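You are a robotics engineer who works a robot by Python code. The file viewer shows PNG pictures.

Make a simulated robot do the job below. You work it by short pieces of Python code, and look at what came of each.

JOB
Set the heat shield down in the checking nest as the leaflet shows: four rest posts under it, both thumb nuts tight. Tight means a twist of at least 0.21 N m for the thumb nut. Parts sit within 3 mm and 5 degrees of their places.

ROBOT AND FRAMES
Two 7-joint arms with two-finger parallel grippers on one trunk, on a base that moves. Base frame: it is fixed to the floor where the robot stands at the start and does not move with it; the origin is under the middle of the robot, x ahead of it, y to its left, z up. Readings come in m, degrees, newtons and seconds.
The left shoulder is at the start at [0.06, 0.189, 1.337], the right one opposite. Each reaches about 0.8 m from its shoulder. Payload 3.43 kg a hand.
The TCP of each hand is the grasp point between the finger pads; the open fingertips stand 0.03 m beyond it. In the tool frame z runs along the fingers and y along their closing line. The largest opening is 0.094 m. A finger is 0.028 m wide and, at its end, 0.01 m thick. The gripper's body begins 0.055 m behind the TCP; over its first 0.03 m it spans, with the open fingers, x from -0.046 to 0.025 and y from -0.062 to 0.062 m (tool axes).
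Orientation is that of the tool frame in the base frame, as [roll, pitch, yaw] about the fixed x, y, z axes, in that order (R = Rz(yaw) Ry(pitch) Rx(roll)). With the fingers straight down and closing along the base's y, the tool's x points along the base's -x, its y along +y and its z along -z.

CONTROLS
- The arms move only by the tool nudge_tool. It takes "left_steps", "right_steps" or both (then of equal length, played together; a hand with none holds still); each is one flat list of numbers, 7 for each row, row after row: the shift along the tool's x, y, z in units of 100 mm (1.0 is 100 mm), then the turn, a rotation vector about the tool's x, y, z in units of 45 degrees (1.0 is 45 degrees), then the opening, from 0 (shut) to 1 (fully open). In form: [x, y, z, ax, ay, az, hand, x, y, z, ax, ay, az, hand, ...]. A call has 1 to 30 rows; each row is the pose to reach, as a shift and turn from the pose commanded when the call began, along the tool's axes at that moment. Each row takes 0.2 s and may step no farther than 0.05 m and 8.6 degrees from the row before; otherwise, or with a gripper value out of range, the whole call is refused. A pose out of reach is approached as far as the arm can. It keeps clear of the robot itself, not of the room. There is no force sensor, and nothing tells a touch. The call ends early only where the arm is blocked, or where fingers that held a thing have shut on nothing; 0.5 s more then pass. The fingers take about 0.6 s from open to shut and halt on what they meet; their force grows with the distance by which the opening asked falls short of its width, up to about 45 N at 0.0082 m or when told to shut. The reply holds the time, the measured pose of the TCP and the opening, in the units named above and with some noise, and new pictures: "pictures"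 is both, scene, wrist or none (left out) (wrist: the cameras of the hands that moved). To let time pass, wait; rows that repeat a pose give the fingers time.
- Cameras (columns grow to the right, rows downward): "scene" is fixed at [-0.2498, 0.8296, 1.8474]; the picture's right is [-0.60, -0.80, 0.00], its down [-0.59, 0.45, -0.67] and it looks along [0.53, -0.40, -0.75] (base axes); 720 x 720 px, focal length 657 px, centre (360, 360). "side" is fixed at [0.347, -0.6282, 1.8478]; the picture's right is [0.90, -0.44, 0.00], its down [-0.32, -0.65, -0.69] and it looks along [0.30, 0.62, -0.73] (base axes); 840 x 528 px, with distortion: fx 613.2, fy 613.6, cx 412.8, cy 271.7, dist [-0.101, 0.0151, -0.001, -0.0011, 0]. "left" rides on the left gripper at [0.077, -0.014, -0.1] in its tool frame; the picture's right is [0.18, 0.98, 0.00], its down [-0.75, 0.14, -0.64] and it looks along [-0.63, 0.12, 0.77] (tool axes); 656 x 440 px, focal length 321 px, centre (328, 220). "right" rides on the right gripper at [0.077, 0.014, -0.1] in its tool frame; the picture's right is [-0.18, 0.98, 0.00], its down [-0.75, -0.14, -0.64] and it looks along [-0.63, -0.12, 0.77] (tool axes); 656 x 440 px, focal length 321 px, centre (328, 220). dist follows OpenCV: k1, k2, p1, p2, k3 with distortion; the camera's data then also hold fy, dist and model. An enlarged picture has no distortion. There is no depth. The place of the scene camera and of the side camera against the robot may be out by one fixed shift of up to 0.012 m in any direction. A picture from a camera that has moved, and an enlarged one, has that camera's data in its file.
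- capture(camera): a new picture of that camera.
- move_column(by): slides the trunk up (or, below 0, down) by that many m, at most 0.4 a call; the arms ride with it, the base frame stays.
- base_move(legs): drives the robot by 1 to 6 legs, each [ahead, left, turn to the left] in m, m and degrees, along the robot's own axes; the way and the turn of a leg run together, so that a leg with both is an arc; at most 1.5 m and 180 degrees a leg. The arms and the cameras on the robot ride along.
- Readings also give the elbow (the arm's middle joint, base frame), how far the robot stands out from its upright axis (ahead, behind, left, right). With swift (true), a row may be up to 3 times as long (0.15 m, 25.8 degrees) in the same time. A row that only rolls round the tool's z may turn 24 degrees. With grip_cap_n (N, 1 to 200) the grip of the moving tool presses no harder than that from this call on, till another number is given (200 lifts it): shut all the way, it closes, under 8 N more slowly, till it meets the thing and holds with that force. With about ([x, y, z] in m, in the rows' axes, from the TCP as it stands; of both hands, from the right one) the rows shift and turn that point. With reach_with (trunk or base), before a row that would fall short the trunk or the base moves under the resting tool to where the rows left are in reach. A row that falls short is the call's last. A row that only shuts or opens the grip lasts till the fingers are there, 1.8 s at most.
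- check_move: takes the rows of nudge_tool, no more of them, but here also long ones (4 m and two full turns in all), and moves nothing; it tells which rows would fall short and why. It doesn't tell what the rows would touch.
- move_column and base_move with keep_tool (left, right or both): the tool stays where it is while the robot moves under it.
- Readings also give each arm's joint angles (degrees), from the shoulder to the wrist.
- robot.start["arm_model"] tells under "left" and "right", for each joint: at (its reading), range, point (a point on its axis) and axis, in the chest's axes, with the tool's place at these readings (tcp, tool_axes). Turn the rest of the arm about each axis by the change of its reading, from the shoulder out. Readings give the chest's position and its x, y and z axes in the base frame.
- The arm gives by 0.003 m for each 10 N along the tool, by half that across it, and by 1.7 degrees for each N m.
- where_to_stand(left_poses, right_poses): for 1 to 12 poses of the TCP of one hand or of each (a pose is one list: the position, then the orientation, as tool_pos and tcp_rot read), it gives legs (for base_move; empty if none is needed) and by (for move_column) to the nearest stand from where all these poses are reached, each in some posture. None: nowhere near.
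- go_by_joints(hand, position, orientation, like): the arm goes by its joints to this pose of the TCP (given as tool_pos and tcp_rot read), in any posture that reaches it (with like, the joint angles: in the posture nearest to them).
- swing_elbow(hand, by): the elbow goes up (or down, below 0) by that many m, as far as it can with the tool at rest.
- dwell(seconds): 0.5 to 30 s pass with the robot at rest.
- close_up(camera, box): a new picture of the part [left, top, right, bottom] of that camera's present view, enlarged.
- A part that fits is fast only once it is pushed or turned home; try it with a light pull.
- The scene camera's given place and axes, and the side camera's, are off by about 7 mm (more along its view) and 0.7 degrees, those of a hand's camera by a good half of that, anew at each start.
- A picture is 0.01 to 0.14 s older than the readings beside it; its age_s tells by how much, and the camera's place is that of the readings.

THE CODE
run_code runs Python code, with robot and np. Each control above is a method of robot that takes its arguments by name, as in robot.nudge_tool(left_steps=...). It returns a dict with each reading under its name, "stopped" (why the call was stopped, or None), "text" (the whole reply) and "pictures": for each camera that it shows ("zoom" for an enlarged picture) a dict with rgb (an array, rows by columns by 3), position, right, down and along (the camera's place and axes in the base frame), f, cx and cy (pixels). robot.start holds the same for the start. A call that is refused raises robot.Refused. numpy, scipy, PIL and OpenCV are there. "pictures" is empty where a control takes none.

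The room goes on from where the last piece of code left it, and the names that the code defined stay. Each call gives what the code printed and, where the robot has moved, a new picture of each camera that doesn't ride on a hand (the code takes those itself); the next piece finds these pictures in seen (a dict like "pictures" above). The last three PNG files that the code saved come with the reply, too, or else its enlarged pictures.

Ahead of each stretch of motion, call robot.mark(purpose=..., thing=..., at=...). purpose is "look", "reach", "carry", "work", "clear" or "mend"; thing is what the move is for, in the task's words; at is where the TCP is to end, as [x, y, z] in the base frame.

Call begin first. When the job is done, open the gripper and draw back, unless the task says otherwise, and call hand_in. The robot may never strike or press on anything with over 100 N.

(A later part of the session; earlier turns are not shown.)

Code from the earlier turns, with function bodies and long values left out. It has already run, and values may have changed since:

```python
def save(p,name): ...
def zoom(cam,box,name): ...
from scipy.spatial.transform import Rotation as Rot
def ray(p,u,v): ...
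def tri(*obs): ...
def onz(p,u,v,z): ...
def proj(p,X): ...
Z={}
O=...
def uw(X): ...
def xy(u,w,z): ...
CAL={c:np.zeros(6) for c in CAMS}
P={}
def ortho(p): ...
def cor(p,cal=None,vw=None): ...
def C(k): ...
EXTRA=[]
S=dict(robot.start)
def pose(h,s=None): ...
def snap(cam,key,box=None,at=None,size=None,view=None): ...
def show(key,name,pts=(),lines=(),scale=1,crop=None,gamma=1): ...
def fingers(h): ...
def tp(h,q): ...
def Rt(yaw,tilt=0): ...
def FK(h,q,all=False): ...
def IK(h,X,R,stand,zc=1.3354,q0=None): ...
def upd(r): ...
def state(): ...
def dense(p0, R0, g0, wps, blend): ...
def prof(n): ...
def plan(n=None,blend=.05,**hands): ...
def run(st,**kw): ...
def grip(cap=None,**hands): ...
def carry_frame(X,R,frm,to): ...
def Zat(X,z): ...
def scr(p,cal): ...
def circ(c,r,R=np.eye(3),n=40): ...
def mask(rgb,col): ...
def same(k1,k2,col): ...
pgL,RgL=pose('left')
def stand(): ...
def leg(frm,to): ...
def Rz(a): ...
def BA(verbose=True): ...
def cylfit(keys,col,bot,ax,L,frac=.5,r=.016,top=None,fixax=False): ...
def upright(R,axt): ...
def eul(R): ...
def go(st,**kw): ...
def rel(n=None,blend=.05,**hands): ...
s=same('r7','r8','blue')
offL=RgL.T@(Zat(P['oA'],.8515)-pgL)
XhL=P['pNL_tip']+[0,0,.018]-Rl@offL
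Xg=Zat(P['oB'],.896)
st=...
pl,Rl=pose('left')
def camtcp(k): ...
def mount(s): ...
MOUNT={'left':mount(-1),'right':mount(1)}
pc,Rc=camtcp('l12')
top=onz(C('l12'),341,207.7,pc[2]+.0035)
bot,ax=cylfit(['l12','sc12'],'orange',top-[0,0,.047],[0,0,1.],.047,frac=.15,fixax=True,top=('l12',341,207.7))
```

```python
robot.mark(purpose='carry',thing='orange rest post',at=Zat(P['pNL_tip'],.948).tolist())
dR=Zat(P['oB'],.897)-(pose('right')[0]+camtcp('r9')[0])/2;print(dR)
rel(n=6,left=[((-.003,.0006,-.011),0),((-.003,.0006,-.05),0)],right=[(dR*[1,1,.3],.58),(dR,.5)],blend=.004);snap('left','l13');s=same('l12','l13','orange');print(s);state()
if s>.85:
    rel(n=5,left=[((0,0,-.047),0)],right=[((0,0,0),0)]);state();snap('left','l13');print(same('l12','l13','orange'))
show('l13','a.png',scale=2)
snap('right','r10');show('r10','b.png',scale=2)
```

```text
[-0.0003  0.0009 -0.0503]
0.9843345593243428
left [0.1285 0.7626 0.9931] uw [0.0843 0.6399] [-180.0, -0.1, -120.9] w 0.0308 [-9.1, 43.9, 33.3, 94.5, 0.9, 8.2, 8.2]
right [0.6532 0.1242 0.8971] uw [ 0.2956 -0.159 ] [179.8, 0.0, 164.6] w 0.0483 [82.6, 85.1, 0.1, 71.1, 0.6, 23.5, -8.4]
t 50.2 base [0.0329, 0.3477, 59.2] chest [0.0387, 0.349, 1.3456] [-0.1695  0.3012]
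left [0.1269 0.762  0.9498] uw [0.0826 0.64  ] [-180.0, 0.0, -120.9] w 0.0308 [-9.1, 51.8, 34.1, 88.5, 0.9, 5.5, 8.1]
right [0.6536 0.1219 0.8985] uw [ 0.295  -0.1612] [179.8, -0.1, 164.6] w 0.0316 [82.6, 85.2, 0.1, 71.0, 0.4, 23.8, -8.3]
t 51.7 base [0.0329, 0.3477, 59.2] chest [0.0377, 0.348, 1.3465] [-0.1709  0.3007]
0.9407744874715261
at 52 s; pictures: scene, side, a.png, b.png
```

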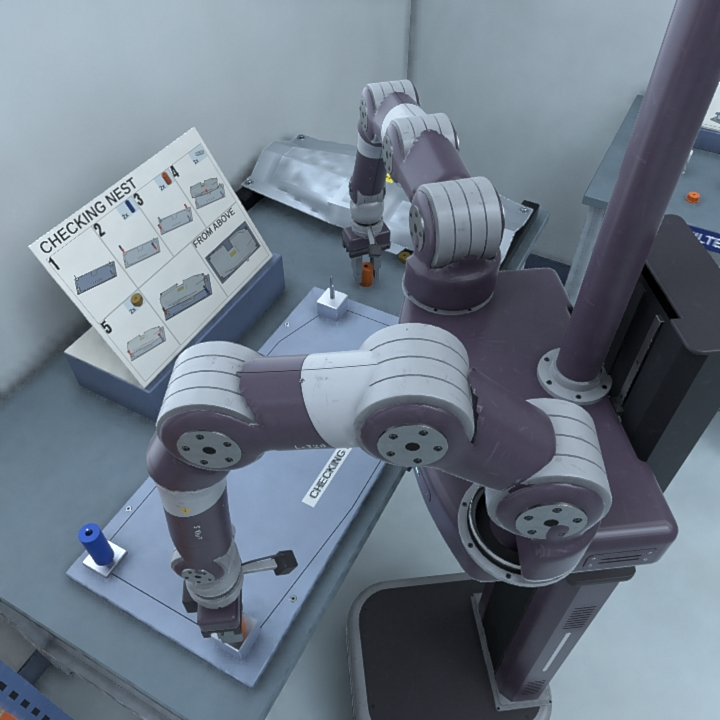

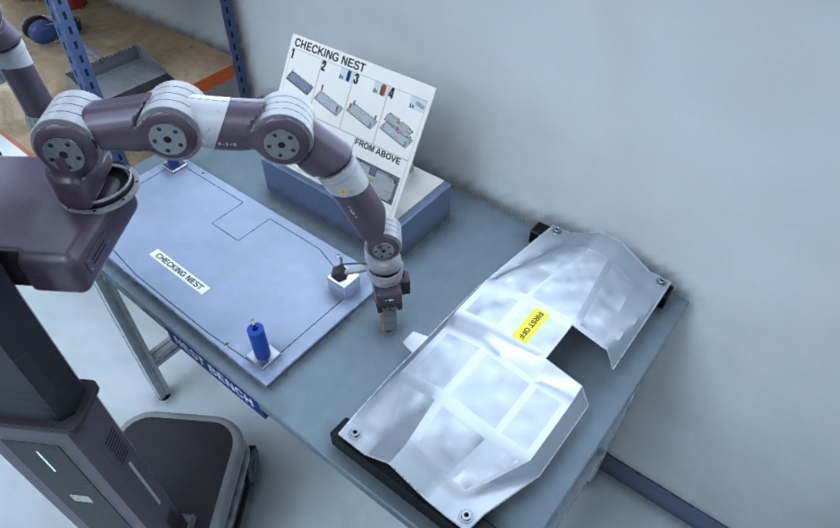

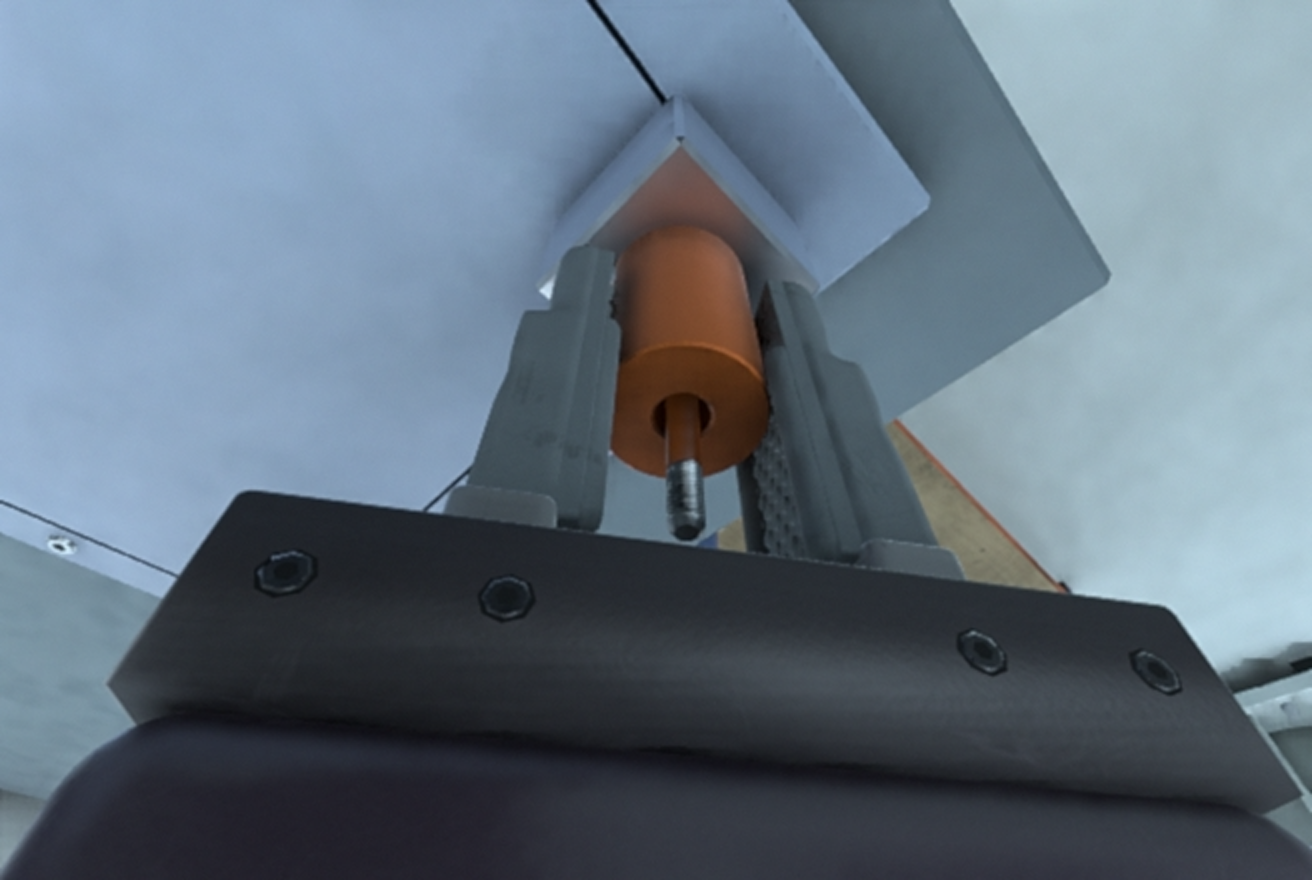

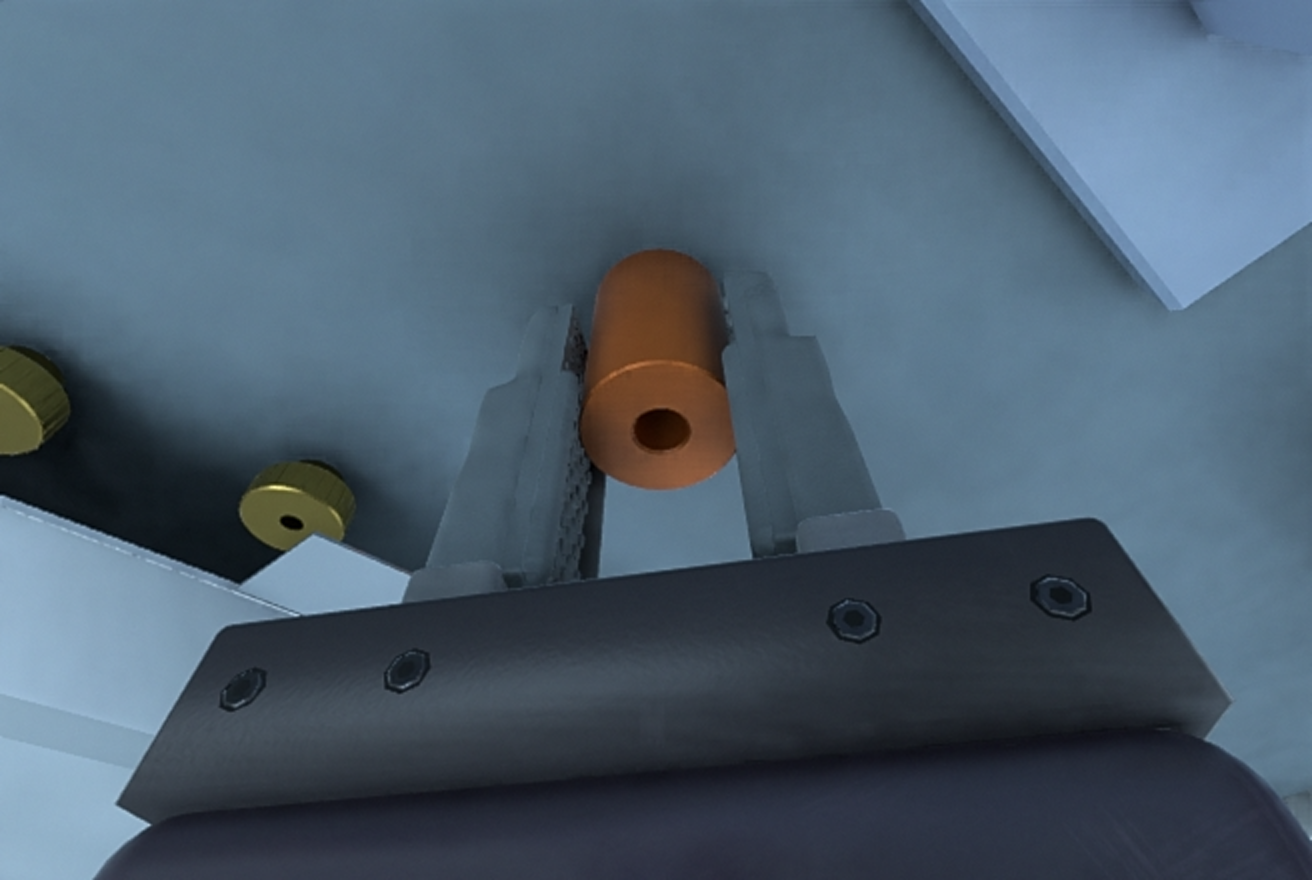

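```python
pgR,RgR=pose('right');pc,Rc=camtcp('r10');top=onz(C('r10'),331,215,pc[2]+.001);offR=Rc.T@(top-[0,0,.0475]-pc);print(offR)
robot.mark(purpose='clear',thing='orange rest post',at=Zat(pose('left')[0],1.09).tolist())
grip(left=.6)
def rob(a,l,z,s=None):
    s=stand() if s is None else s;return xy(s[0],s[1],z)+Rz(s[2]+24.6)@np.array([a,l,0])
Xh=P['pFR_tip']+[0,0,.018]-RgR@offR
robot.mark(purpose='carry',thing='orange rest post',at=Zat(Xh,.95).tolist())
st=plan(left=[(Zat(pose('left')[0],1.09),None,.6),(rob(.27,.45,1.09),Rt(stand()[2]+49,3),.36)],right=[(Zat(pgR,1.06),RgR,0),(Zat(Xh,1.06),RgR,0),(Xh,RgR,0)],blend=.06)
go(st);state()
snap('right','r11');snap('side','si11',at=P['pFR_tip']+[0,0,.0],size=140);snap('scene','sc11',at=P['pFR_tip']+[0,0,.0],size=120)
p,R=pose('right');bot=p+R@offR;print(bot-P['pFR_tip'],camtcp('r11')[0]+R@offR-P['pFR_tip'])
for k,n in(('r11','a.png'),('si11','b.png'),('sc11','c.png')): show(k,n,pts=[P['pFR_tip'],Zat(P['pFR_tip'],.904)],lines=[circ(Zat(P['pFR_tip'],bot[2]),.016),circ(Zat(P['pFR_tip'],bot[2]+.0475),.016)],scale=2 if k=='r11' else 1)
```

```text
[ 0.0002 -0.      0.0465]
left [-0.2153  0.811   1.091 ] uw [-0.2082  0.827 ] [-179.9, 2.8, -71.8] w 0.0332 [52.0, 25.2, 31.6, 107.6, 0.9, 12.9, -4.0]
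right [0.6064 0.2466 1.0303] uw [ 0.304  -0.0282] [179.8, 0.1, 164.6] w 0.0316 [67.9, 52.2, 8.8, 104.9, 0.7, 14.1, 6.1]
t 55.6 base [0.0329, 0.3477, 59.2] chest [0.0381, 0.3482, 1.3447] [-0.1704  0.3007]
[-0.0015 -0.      0.0195] [-0.0001  0.001   0.02  ]
at 56 s; pictures: scene, side, a.png, b.png, c.png
```

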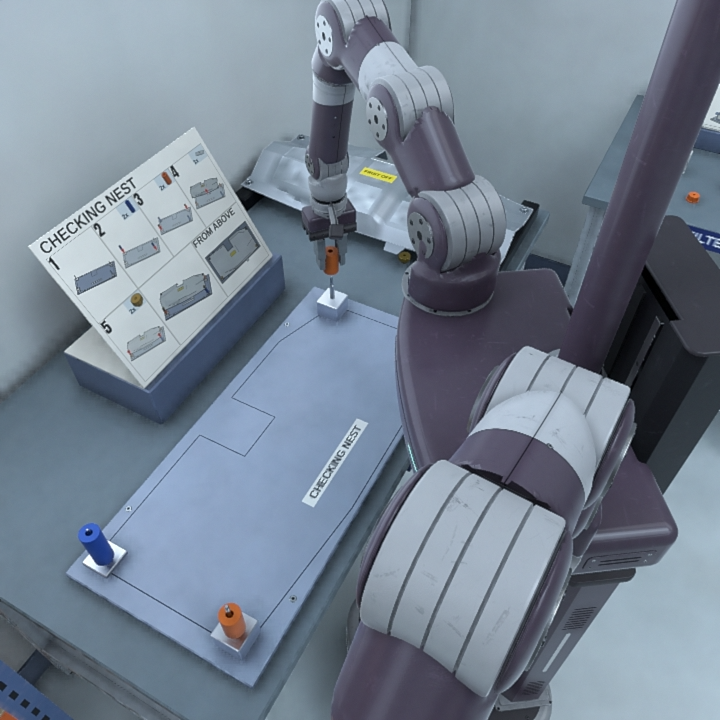

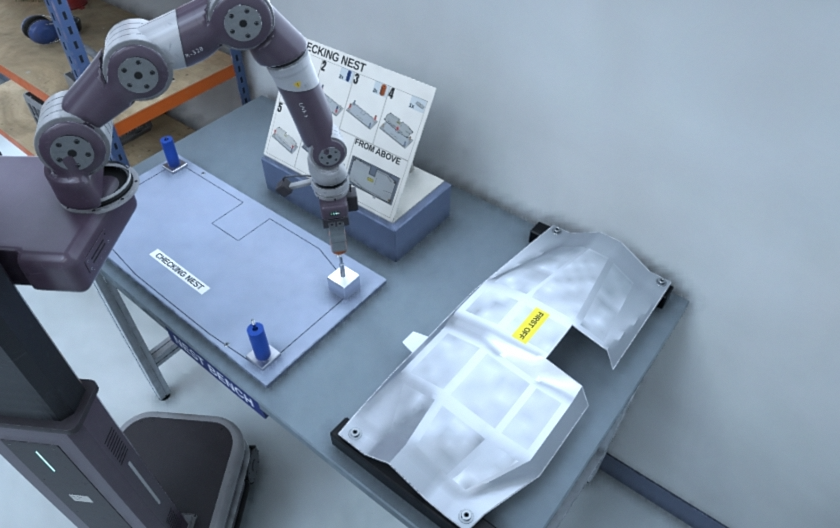

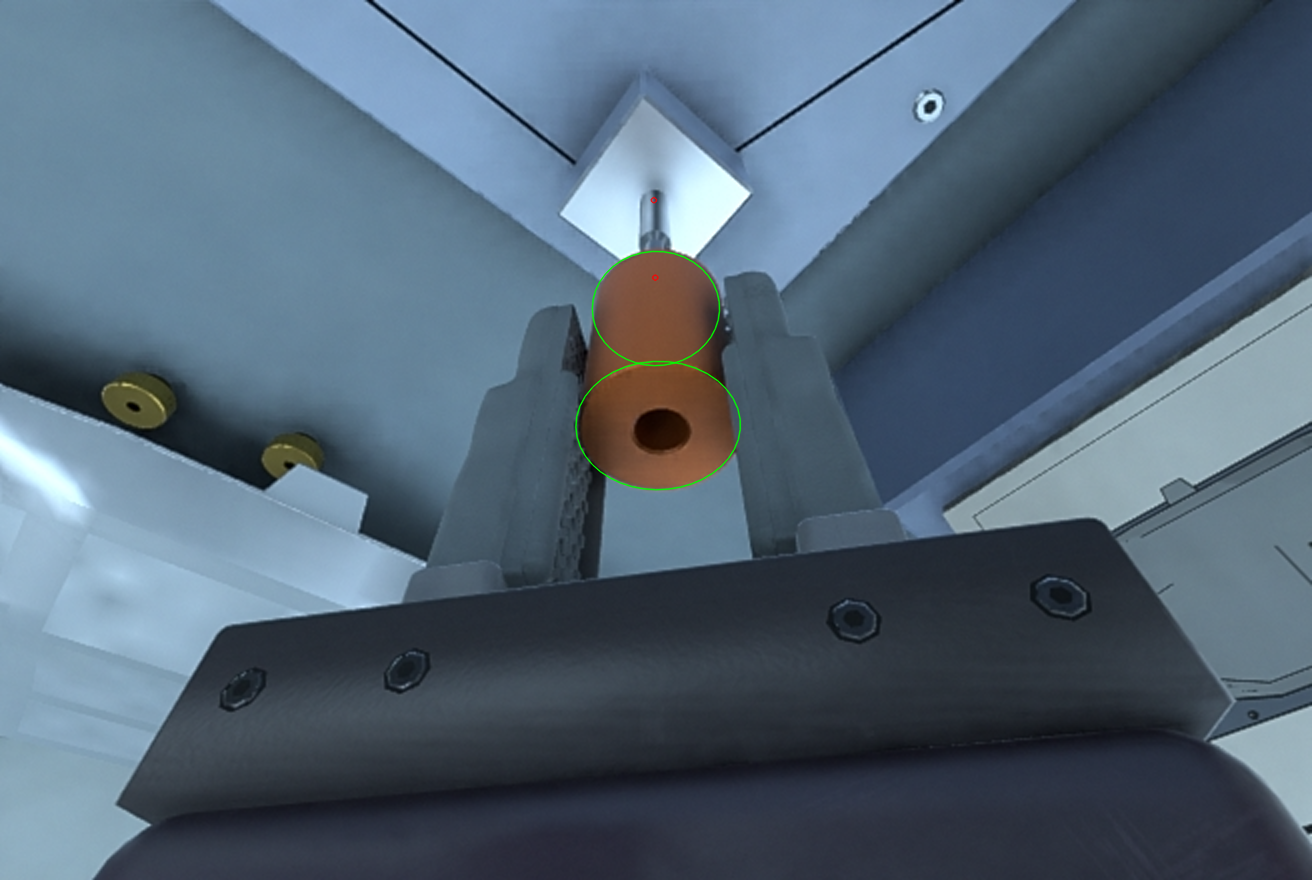

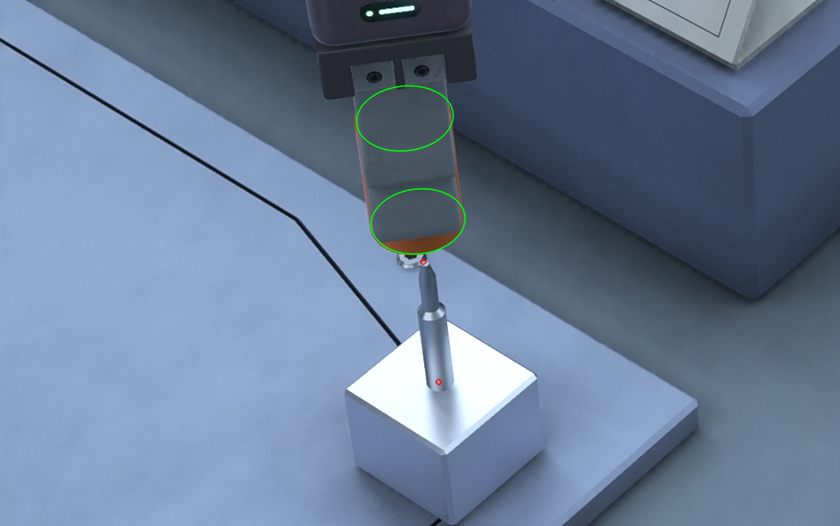

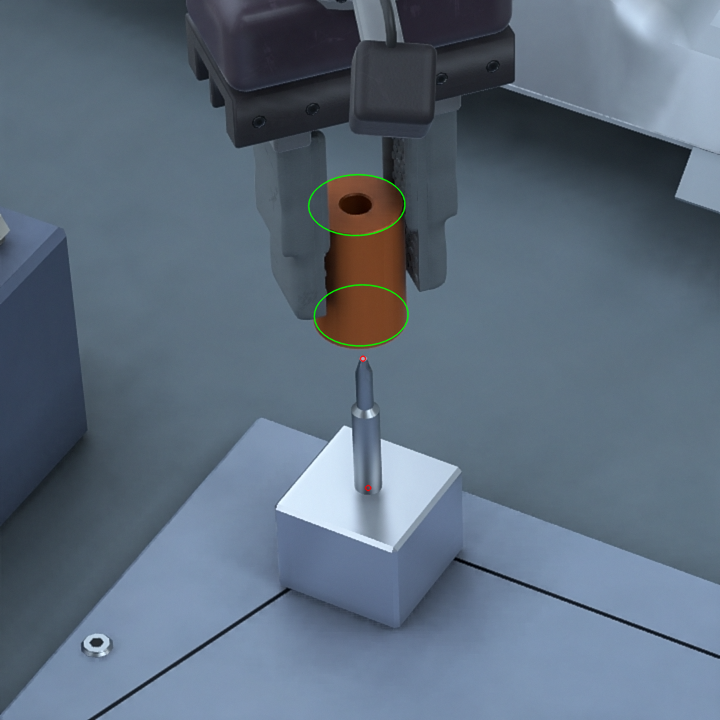

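```python
O['pFR_tip']+=[('sc11',363.3,357.5),('si11',424,262.5)];O['scrFR']+=[('sc11',96.5,642),('r11',465,53.5)];O['nut1'].append(('r11',66.5,203.7))
rel(n=8,right=[((-.0002,-.0005,-.012),0),((-.0002,-.0005,-.0805),0)]);state();snap('right','r12');print(same('r11','r12','orange'))
show('r12','a.png',scale=2)
snap('scene','t1',at=P['pFR_tip'],size=120);show('t1','b.png',lines=[circ(Zat(P['pFR_tip'],.905),.016)])
print('leg',uw(onz(C('sc_B'),279,158,0.0)),uw(onz(C('R0'),259,97,0)),uw(onz(C('l8'),194,33,0)),'other',uw(onz(C('sc_B'),388,112,0)),uw(onz(C('r1'),203,98,.85)))
print('edge',uw(onz(C('l8'),300,30,.8515)),uw(onz(C('l12'),502,90,.8515)),uw(onz(C('r1'),299,40,.8515)))
print('leaflet',[uw(tri((C('sc0'),*a),(C('si0'),*b))[0]) for a,b in [((194,127),(437,88)),((28,247),(294,34)),((272,257),(391,223)),((145,388),(263,154))]])
```

```text
left [-0.2161  0.8103  1.0906] uw [-0.2092  0.8267] [-179.9, 2.8, -71.8] w 0.0332 [52.0, 25.2, 31.6, 107.5, 0.8, 12.8, -3.9]
right [0.6075 0.2475 0.9525] uw [ 0.3054 -0.0279] [179.9, 0.2, 164.6] w 0.0316 [68.0, 64.6, 11.1, 95.4, 0.9, 8.7, 5.9]
t 57.5 base [0.0329, 0.3477, 59.2] chest [0.0357, 0.3484, 1.3459] [-0.1725  0.3019]
0.9432558139534883
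leg [ 0.0505 -0.5885  0.    ] [ 0.044  -0.5911  0.    ] [ 0.0524 -0.5844  0.    ] other [-0.0981 -0.7981  0.    ] [-0.0516 -0.7492  0.85  ]
edge [-0.0025 -0.181   0.8515] [-0.0016  0.7553  0.8515] [ 0.0025 -0.6333  0.8515]
leaflet [array([ 0.6104, -0.0383,  1.2135]), array([0.6075, 0.382 , 1.2126]), array([ 0.4577, -0.0355,  0.9522]), array([0.4528, 0.3814, 0.9554])]
at 57 s; pictures: scene, side, a.png, b.png
```

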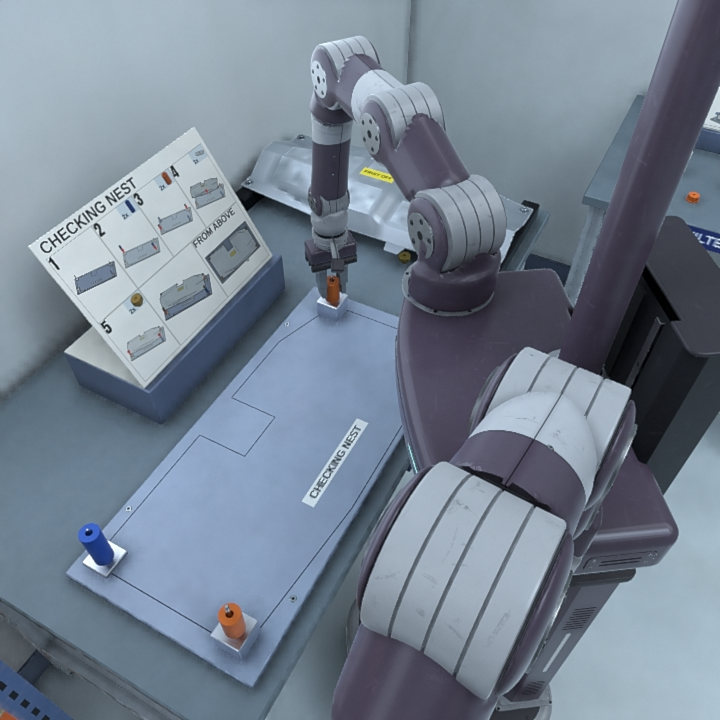

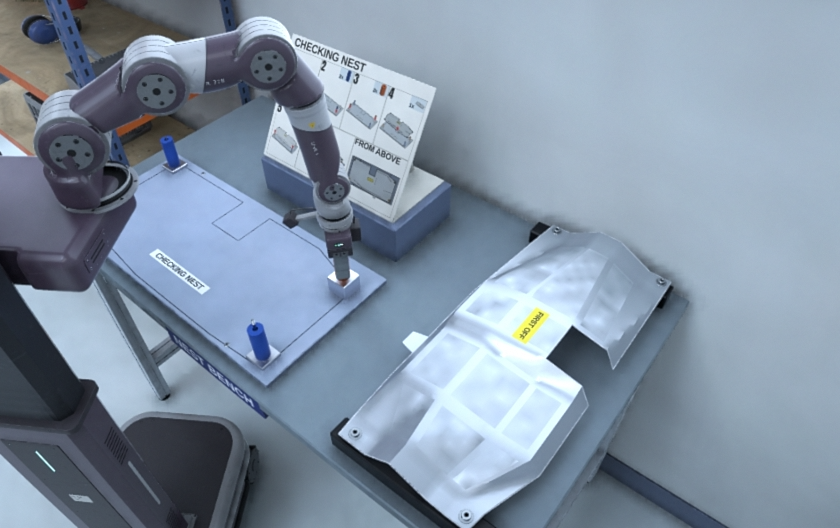

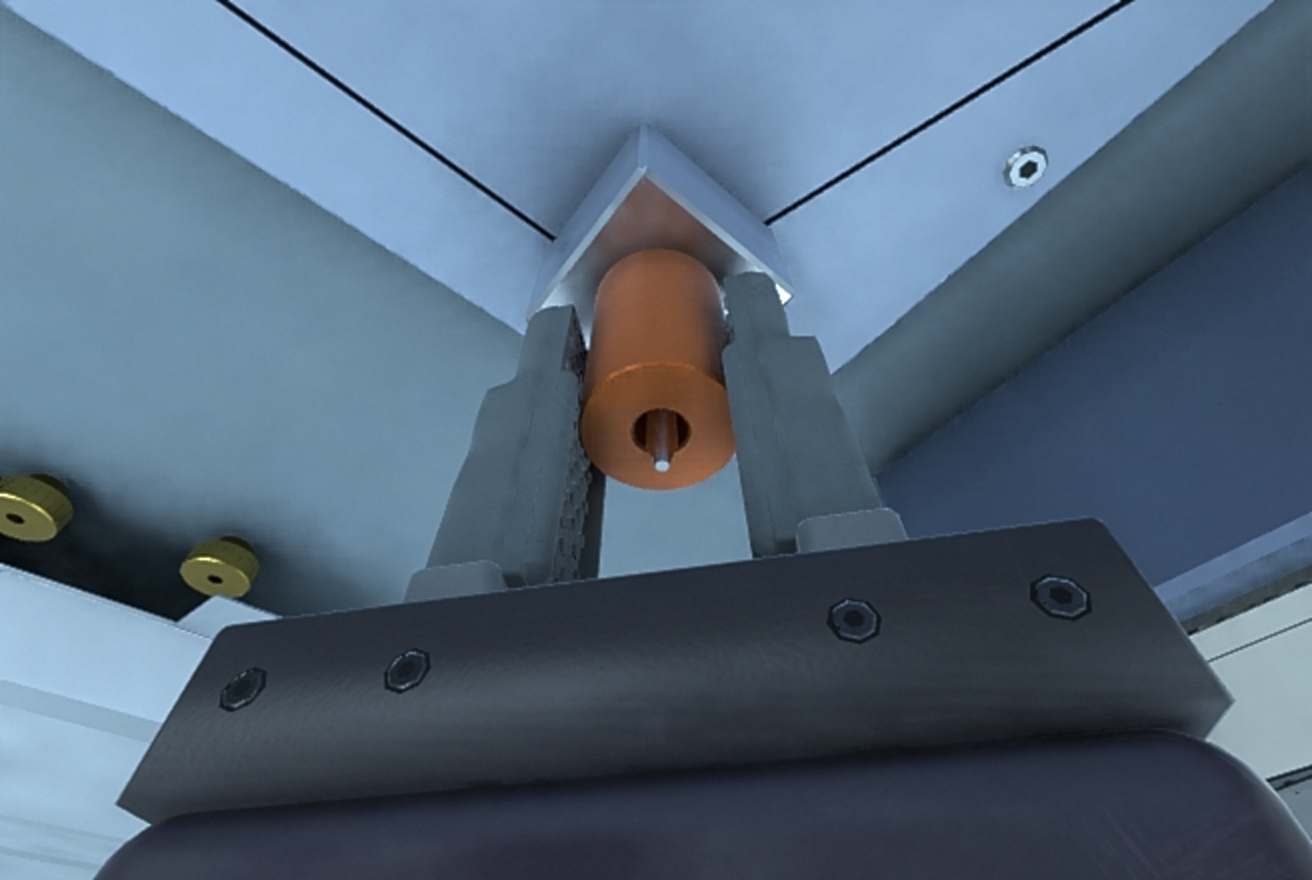

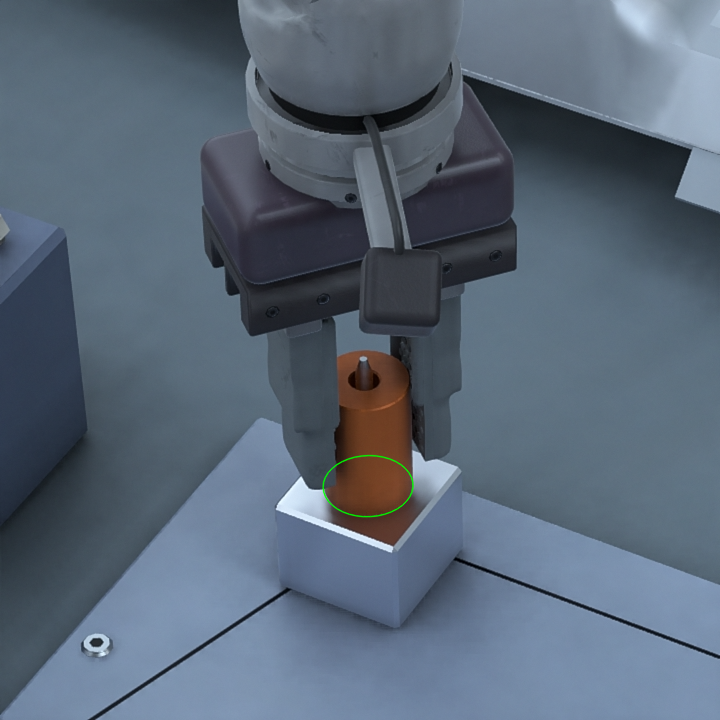

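```python
robot.mark(purpose='clear',thing='orange rest post',at=Zat(pose('right')[0],1.07).tolist())
grip(right=.55)
robot.mark(purpose='reach',thing='heat shield',at=(P['hFR']+[0,0,.024]).tolist())
st=plan(right=[(Zat(pose('right')[0],1.07),None,.55),(xy(.27,.22,1.08),Rt(30),.45),(rob(.30,-.06,1.08),Rt(stand()[2]+59),.36)],blend=.07)
go(st);state()
sC=(-.058,-.285,-59);sM=(-.28,-.21,-59)
L=[leg(stand(),sM),leg(np.array(sM),sC)];print(L)
def sweep(s,legs,n=12):
    out=[];s=np.array(s,float)
    for a,l,t in legs:
        for i in range(n):
            h=np.radians(s[2]+t/n/2);s=s+np.array([(a*np.cos(h)-l*np.sin(h))/n,(a*np.sin(h)+l*np.cos(h))/n,t/n]);out.append(s)
    return out
for s in sweep(stand(),L,8): print(s.round(3),'L',uw(rob(.27,.45,0,s))[:2].round(2),'R',uw(rob(.3,-.06,0,s))[:2].round(2),'col',max(uw(rob(a,b,0,s))[0] for a in(-.075,-.21) for b in(-.065,.065)).round(3))
```

```text
left [-0.2168  0.8114  1.0892] uw [-0.2094  0.828 ] [-179.9, 2.7, -71.8] w 0.0332 [51.9, 25.2, 32.6, 106.9, 0.8, 12.5, -3.8]
right [0.2386 0.5749 1.0792] uw [0.1063 0.4234] [-179.9, -0.3, -61.8] w 0.0337 [-28.8, 29.6, 23.9, 124.7, -6.5, 2.0, -23.7]
t 63.7 base [0.0329, 0.3477, 59.2] chest [0.035, 0.3509, 1.3477] [-0.1721  0.3045]
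[[0.006724527790496134, -0.5860123093924808, -93.6], [0.17862600018269045, 0.1516632851376149, 0.0]]
[-0.139  0.239 22.9  ] L [-0.07  0.76] R [0.16 0.3 ] col -0.183
[-0.117  0.169 11.2  ] L [0.06 0.66] R [0.19 0.17] col -0.178
[-0.109  0.096 -0.5  ] L [0.16 0.54] R [0.19 0.03] col -0.184
[ -0.117   0.023 -12.2  ] L [0.24 0.41] R [ 0.16 -0.1 ] col -0.176
[ -0.139  -0.047 -23.9  ] L [0.29 0.26] R [ 0.11 -0.22] col -0.181
[ -0.174  -0.111 -35.6  ] L [0.31 0.1 ] R [ 0.03 -0.33] col -0.197
[ -0.222  -0.166 -47.3  ] L [ 0.29 -0.06] R [-0.06 -0.43] col -0.225
[ -0.28   -0.211 -59.   ] L [ 0.24 -0.21] R [-0.18 -0.5 ] col -0.263
[ -0.252  -0.22  -59.   ] L [ 0.27 -0.22] R [-0.15 -0.51] col -0.235
[ -0.225  -0.23  -59.   ] L [ 0.3  -0.23] R [-0.12 -0.52] col -0.208
[ -0.197  -0.239 -59.   ] L [ 0.33 -0.24] R [-0.09 -0.53] col -0.18
[ -0.169  -0.248 -59.   ] L [ 0.36 -0.25] R [-0.07 -0.54] col -0.152
[ -0.141  -0.258 -59.   ] L [ 0.38 -0.26] R [-0.04 -0.55] col -0.124
[ -0.114  -0.267 -59.   ] L [ 0.41 -0.27] R [-0.01 -0.56] col -0.097
[ -0.086  -0.277 -59.   ] L [ 0.44 -0.28] R [ 0.02 -0.56] col -0.069
[ -0.058  -0.286 -59.   ] L [ 0.47 -0.29] R [ 0.04 -0.57] col -0.041
at 64 s; pictures: scene, side
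```

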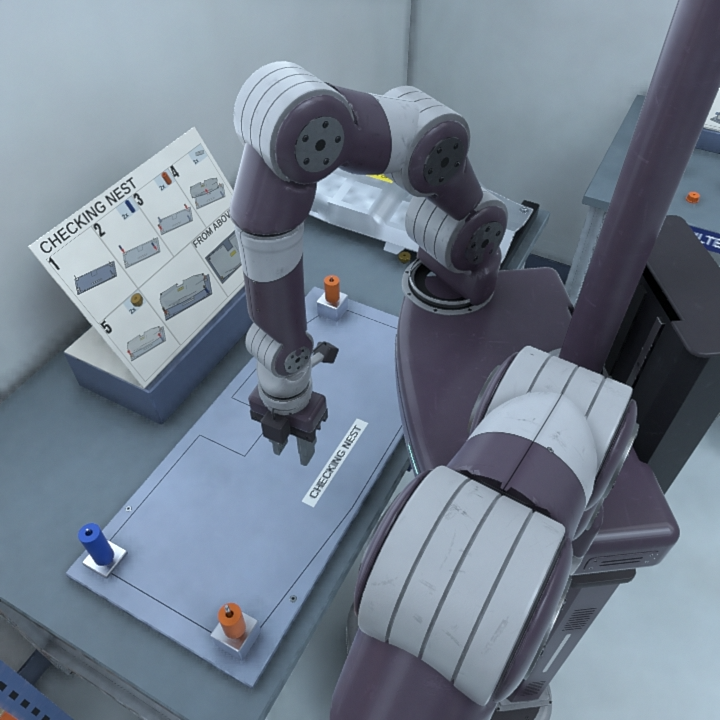

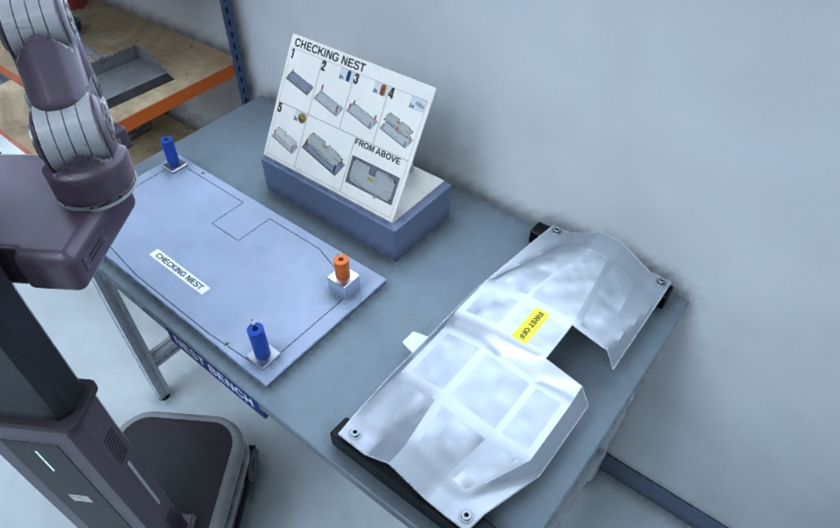

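```python
O['shNL']+=[('r2z',659/1.5,336/1.5,2)]
r=upd(robot.base_move(legs=L));print(r['text']);print(stand())
snap('right','r13');show('r13','a.png',pts=[P['hFR'],P['hNR']],scale=2)
snap('left','l14');show('l14','b.png',pts=[P['hNL'],P['hFL'],P['notchL'],P['notchR']],scale=2)
```

```text
STOPPED stopped in leg 2: the robot was blocked (the scanner: something stands in the base's way); the commanded pose is now the measured one
clock: 74.0
left_tool_pos: [0.8544, 0.1045, 1.0906]
left_tcp_rot: [180.0, 2.8, -163.9]
left_width: 0.0332
left_joint angles: [51.8, 25.2, 32.6, 106.9, 0.8, 12.5, -3.7]
left_elbow: [0.7454, 0.0674, 1.5454]
right_tool_pos: [0.6, -0.3404, 1.0782]
right_tcp_rot: [-179.7, -0.1, -153.6]
right_width: 0.0337
right_joint angles: [-28.8, 28.1, 26.3, 123.6, -8.6, 1.9, -21.6]
right_elbow: [0.5513, -0.3367, 1.5545]
trunk travel left (down, up): [-0.921, 0.069]
robot x, y, heading: [0.382, -0.1333, -32.8]
stands out: [0.354, 0.264, 0.502, 0.276]
chest position: [0.3848, -0.131, 1.3484]
chest axes: [[0.841, -0.541, -0.001], [0.541, 0.841, -0.0013], [0.0016, 0.0005, 1.0]]
stopped in leg 2: the robot was blocked (the scanner: something stands in the base's way); the commanded pose is now the measured one
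[ -0.0582  -0.2802 -57.4   ]
at 74 s; pictures: scene, side, a.png, b.png
```

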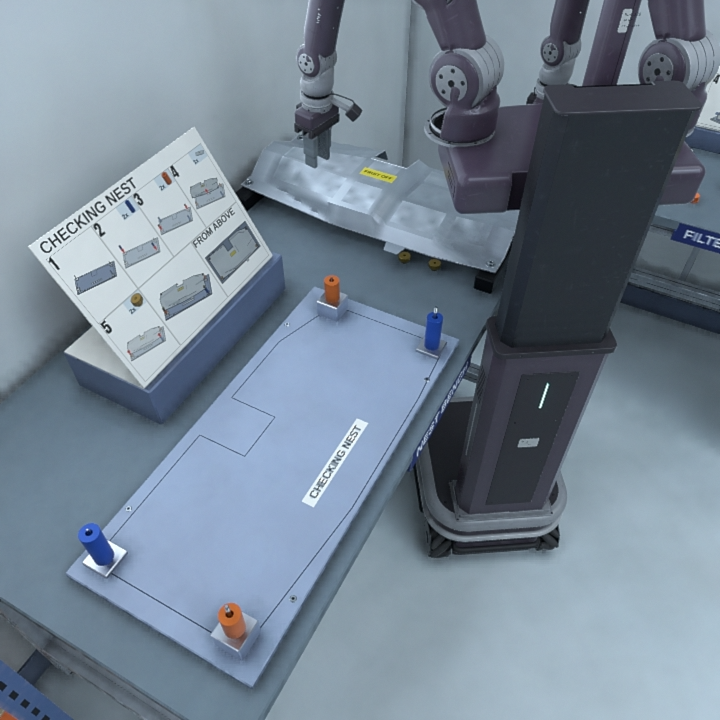

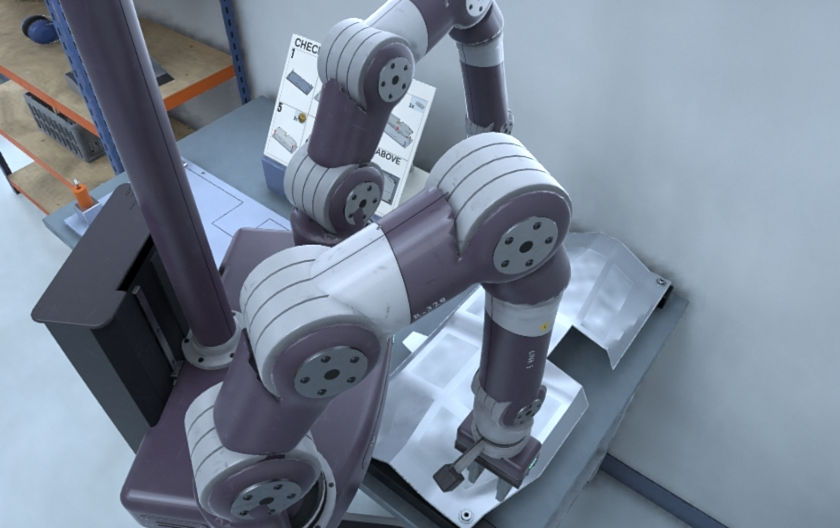

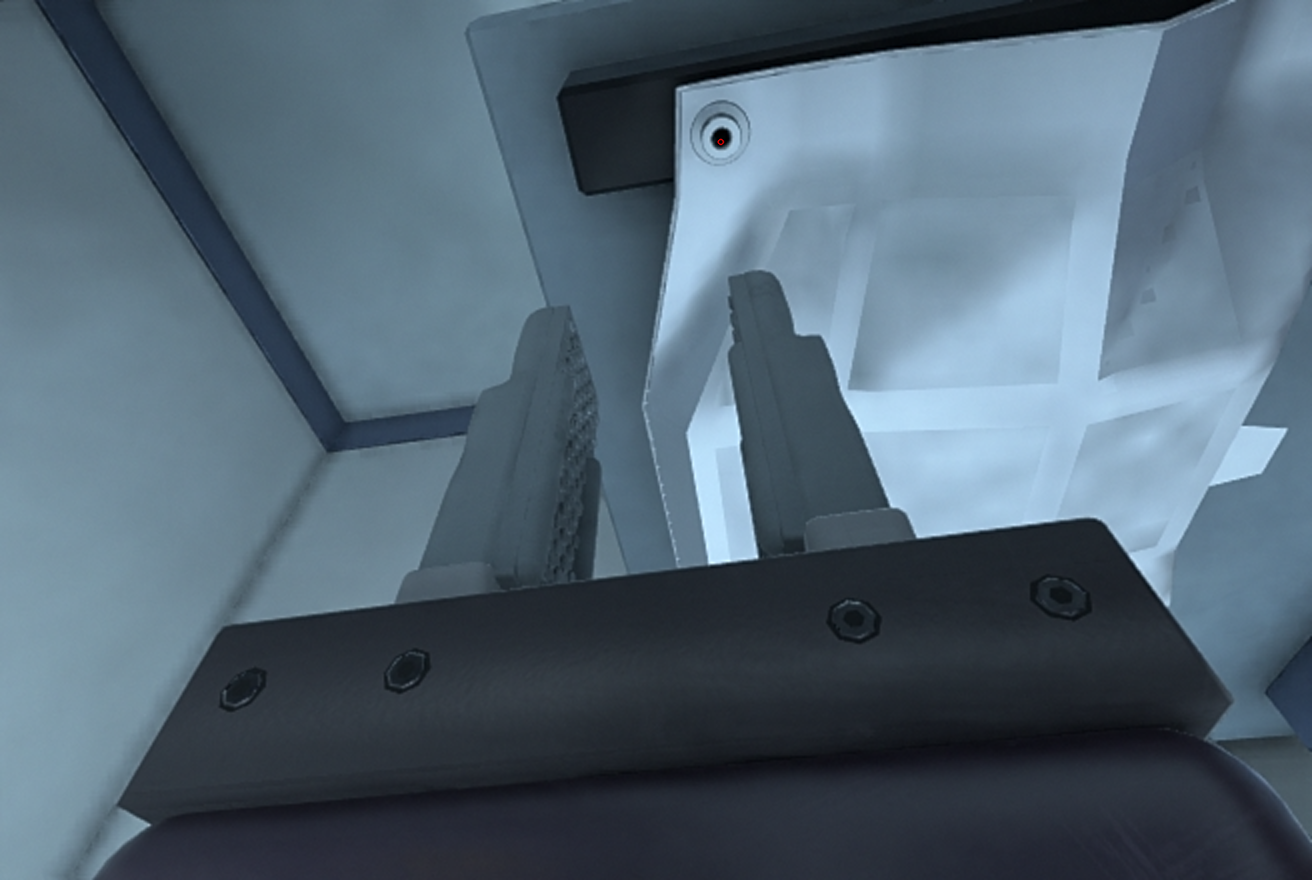

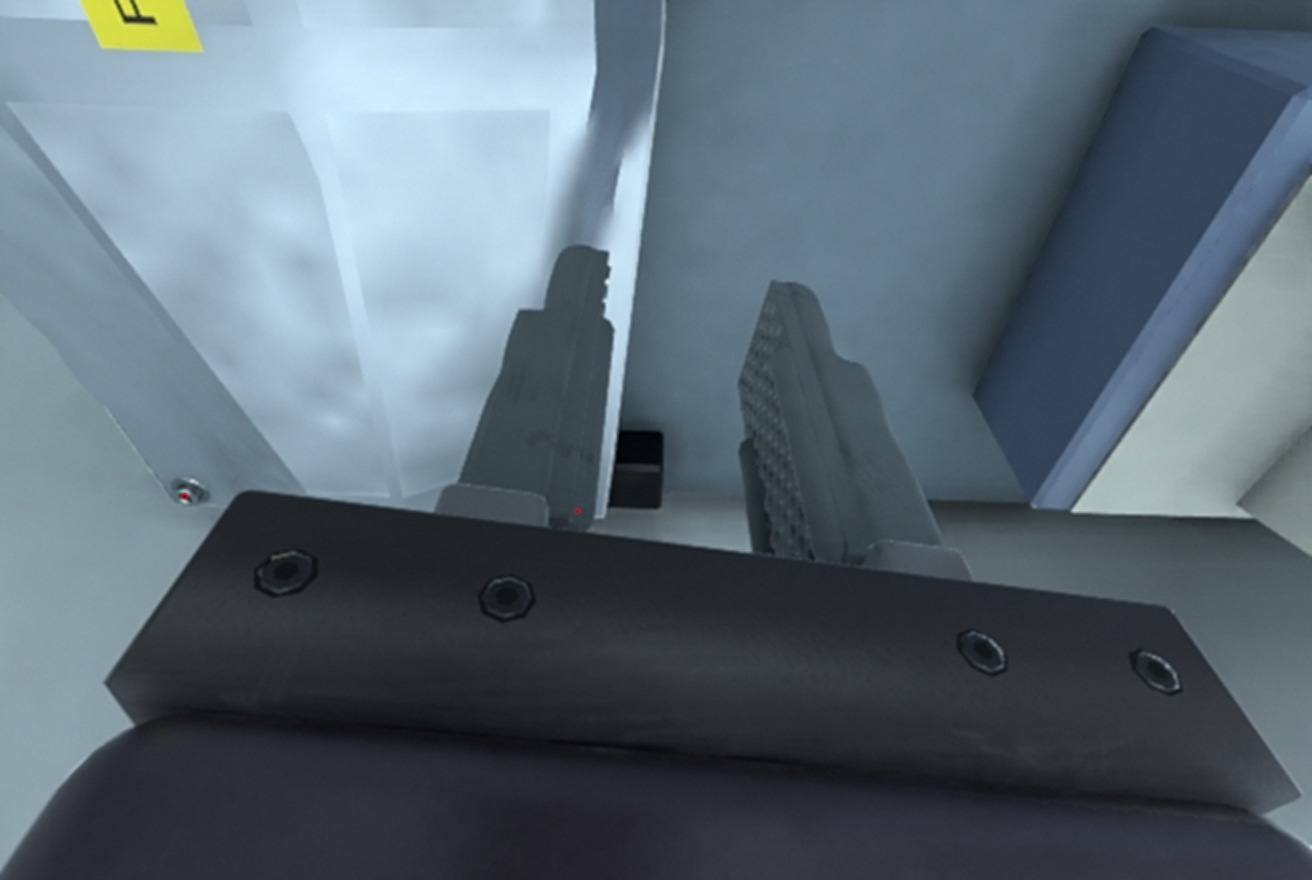

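```python
O['hFR'].append(('r13',360.8,69.3));O['hFL'].append(('l14',92.5,248.3))
BA(['hFR','hNL','hNR','hFL','pNR_tip','pNL_tip','pFR_tip','pFL_tip','shNL'])
for a,b in(('NL','FR'),('NR','FL'),('NR','NL'),('NR','FR'),('NL','FL')): print(a,b,np.linalg.norm((P['h'+a]-P['h'+b])[:2]).round(4),np.linalg.norm((P['p%s_tip'%a]-P['p%s_tip'%b])[:2]).round(4))
for t in(8,10,12,14):
    for zc in(1.29,1.268,1.25):
        Rl=Rt(-10,t);X=P['hNL']-[0,0,.005]-Rl@[.006,0,.03];print(t,zc,IK('left',X,Rl,stand(),zc))
print(IK('right',P['hFR']+[0,0,.024],Rt(2),stand(),1.268,q0=S['right_joint angles']))
snap('scene','t1',box=[400,230,640,470]);show('t1','a.png',gamma=.7)
```

```text
cost 84.5 n 230
  resid r0 hNR [0.4 3. ]
  resid sc_S bB [-1.3  1.8]
  resid r1 notchR [-6.9  4.6]
pNR_tip [0.3962 0.1481 0.9814] uw [ 0.0719 -0.0303]
pFR_tip [0.6079 0.2464 0.9644] uw [ 0.3053 -0.029 ]
hNR [ 0.4871 -0.107   0.9071] uw [ 0.0483 -0.3001]
hFR [ 0.5852 -0.3189  0.9071] uw [ 0.0494 -0.5335]
hNL [1.1002 0.1607 0.9074] uw [ 0.7172 -0.3119]
hFL [ 1.2071 -0.0732  0.9068] uw [ 0.7171 -0.5691]
shNL [1.1057 0.1813 0.9002] uw [ 0.7308 -0.2954]
pNL_tip [0.1284 0.7609 0.9816] uw [0.0835 0.6384]
pFL_tip [0.3617 0.8679 0.9643] uw [0.3402 0.6385]
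NL FR 0.7037 0.7034
NR FL 0.7208 0.7206
NR NL 0.669 0.6688
NR FR 0.2335 0.2334
NL FL 0.2572 0.2567
8 1.29 (array([49., 93., -5., 36.,  0., 49., -2.]), 0.0)
8 1.268 (array([49., 88., -4., 40.,  0., 48., -2.]), 0.0)
8 1.25 (array([49., 84., -3., 43.,  0., 48., -2.]), 0.0)
10 1.29 (array([49., 89., -3., 41.,  0., 43., -2.]), 0.0)
10 1.268 (array([49., 84., -1., 45.,  0., 43., -2.]), 0.0)
10 1.25 (array([49., 81., -1., 47.,  0., 43., -2.]), 0.0)
12 1.29 (array([49., 86., -1., 45.,  1., 38., -3.]), 0.0)
12 1.268 (array([49., 81.,  0., 49.,  1., 38., -3.]), 0.0)
12 1.25 (array([49., 78.,  1., 51.,  1., 38., -3.]), 0.0)
14 1.29 (array([49., 83.,  1., 49.,  1., 33., -3.]), 0.0)
14 1.268 (array([49., 79.,  2., 52.,  1., 33., -3.]), 0.0)
14 1.25 (array([49., 76.,  3., 54.,  1., 34., -3.]), 0.0)
(array([-34.,  39.,  32., 117.,   0.,  -9., -25.]), 0.0)
at 74 s; pictures: a.png
```

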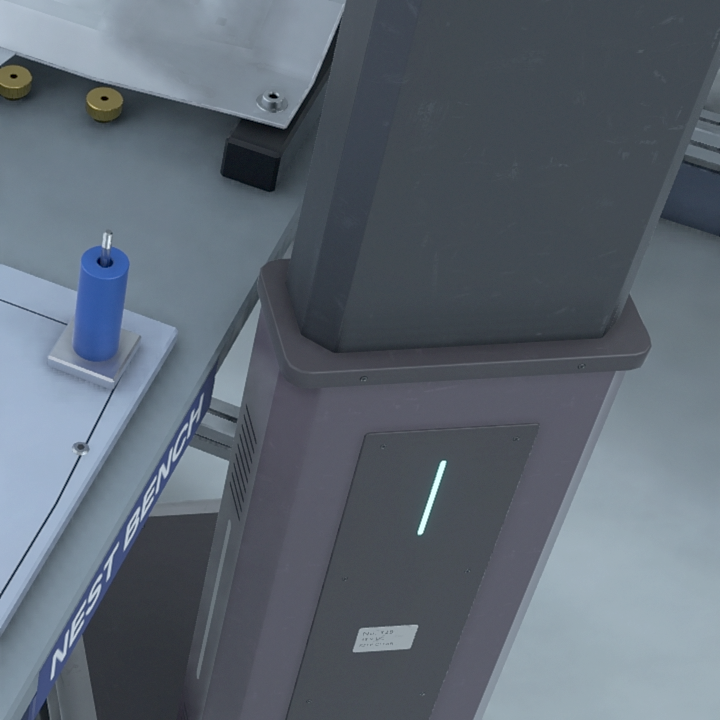

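```python
def inrob(X,s=None):
    s=stand() if s is None else s;return Rz(s[2]+24.6).T@(X-xy(s[0],s[1],0))
for h in(.8,.83,.86,.89):
    Q=[onz(C('t1'),u,v,h) for u,v in[(292,373),(655,352),(257,262),(259,275)]];print(h,[inrob(q)[:2].round(3) for q in Q],uw(Q[-1]))
print(uw(onz(C('t1'),235,318,.8515)),uw(onz(C('t1'),295,215,.8515)))
snap('scene','t2',box=[430,270,550,390]);show('t2','a.png',gamma=.6)
```

```text
0.8 [array([-0.11 ,  0.088]), array([-0.109, -0.183]), array([0.007, 0.09 ]), array([-0.008,  0.091])] [ 0.0146 -0.2247  0.8   ]
0.83 [array([-0.136,  0.099]), array([-0.136, -0.165]), array([-0.023,  0.1  ]), array([-0.037,  0.102])] [ 0.0075 -0.194   0.83  ]
0.86 [array([-0.163,  0.109]), array([-0.162, -0.147]), array([-0.054,  0.111]), array([-0.067,  0.112])] [ 0.0004 -0.1634  0.86  ]
0.89 [array([-0.19,  0.12]), array([-0.189, -0.129]), array([-0.084,  0.122]), array([-0.097,  0.123])] [-0.0067 -0.1327  0.89  ]
[ 0.0018 -0.123   0.8515] [ 0.0016 -0.2449  0.8515]
at 74 s; pictures: a.png
```

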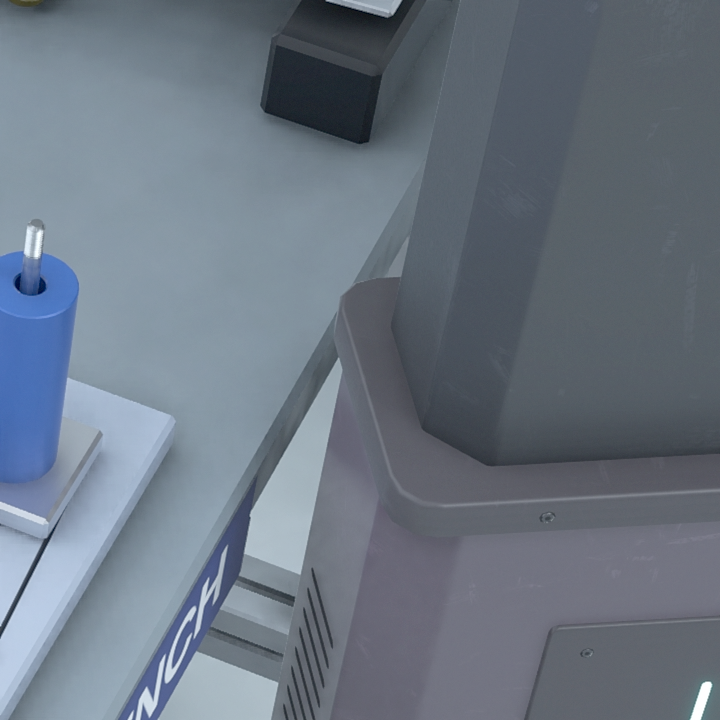

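```python
RL=Rt(-9,9);RR=Rt(3)
XL=P['hNL']-[0,0,.0045]-RL@[.005,0,.03];XR=P['hFR']-[0,0,.0055]-RR@[0,0,.03]
robot.mark(purpose='reach',thing='heat shield',at=XL.tolist())
upd(robot.move_column(by=-.08));state()
st=plan(left=[(xy(.66,-.305,1.0),RL,.36),(XL+[0,0,.022],RL,.34)],right=[(XR+[0,0,.045],RR,.36),(XR+[0,0,.022],RR,.34)])
go(st);state()
def handshots(i):
    for h,k,n in(('left','hNL','a.png'),('right','hFR','b.png')):
        key=h[0]+str(i);snap(h,key,box=[230,95,440,236]);pc,Rc=camtcp(key);print(h,'bush in tool',Rc.T@(P[k]-pc),pose(h)[1].T@(P[k]-pose(h)[0]))
        show(key,n,pts=[P[k]],lines=[circ(P[k],.008),circ(P[k]-[0,0,.006],.012)],scale=2)
handshots(15)
```

```text
left [0.8533 0.1059 1.0098] uw [ 0.4699 -0.2589] [180.0, 2.9, -163.9] w 0.0332 [51.9, 25.2, 33.1, 106.5, 0.8, 12.4, -3.8]
right [ 0.6008 -0.34    0.9995] uw [ 0.0547 -0.5592] [-179.7, -0.1, -153.6] w 0.0337 [-28.9, 27.7, 27.1, 123.1, -9.1, 1.9, -21.1]
t 75.5 base [0.382, -0.1333, -32.8] chest [0.3835, -0.1295, 1.2697] [-0.0552 -0.2774]
left [1.0992 0.1583 0.9553] uw [ 0.7153 -0.3136] [179.8, 8.6, -164.3] w 0.0332 [48.8, 76.3, 6.6, 43.7, -0.2, 44.5, -0.2]
right [ 0.585  -0.3214  0.9533] uw [ 0.0481 -0.5358] [179.9, 0.2, -152.7] w 0.0337 [-32.8, 21.2, 52.6, 106.8, -9.0, -0.9, -18.2]
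t 78.2 base [0.382, -0.1333, -32.8] chest [0.3853, -0.13, 1.2708] [-0.0538 -0.2786]
left bush in tool [0.0071 0.0012 0.0453] [0.0056 0.0019 0.0476]
right bush in tool [-0.0013  0.0009  0.0468] [-0.0012  0.0021  0.0462]
at 78 s; pictures: scene, side, a.png, b.png
```

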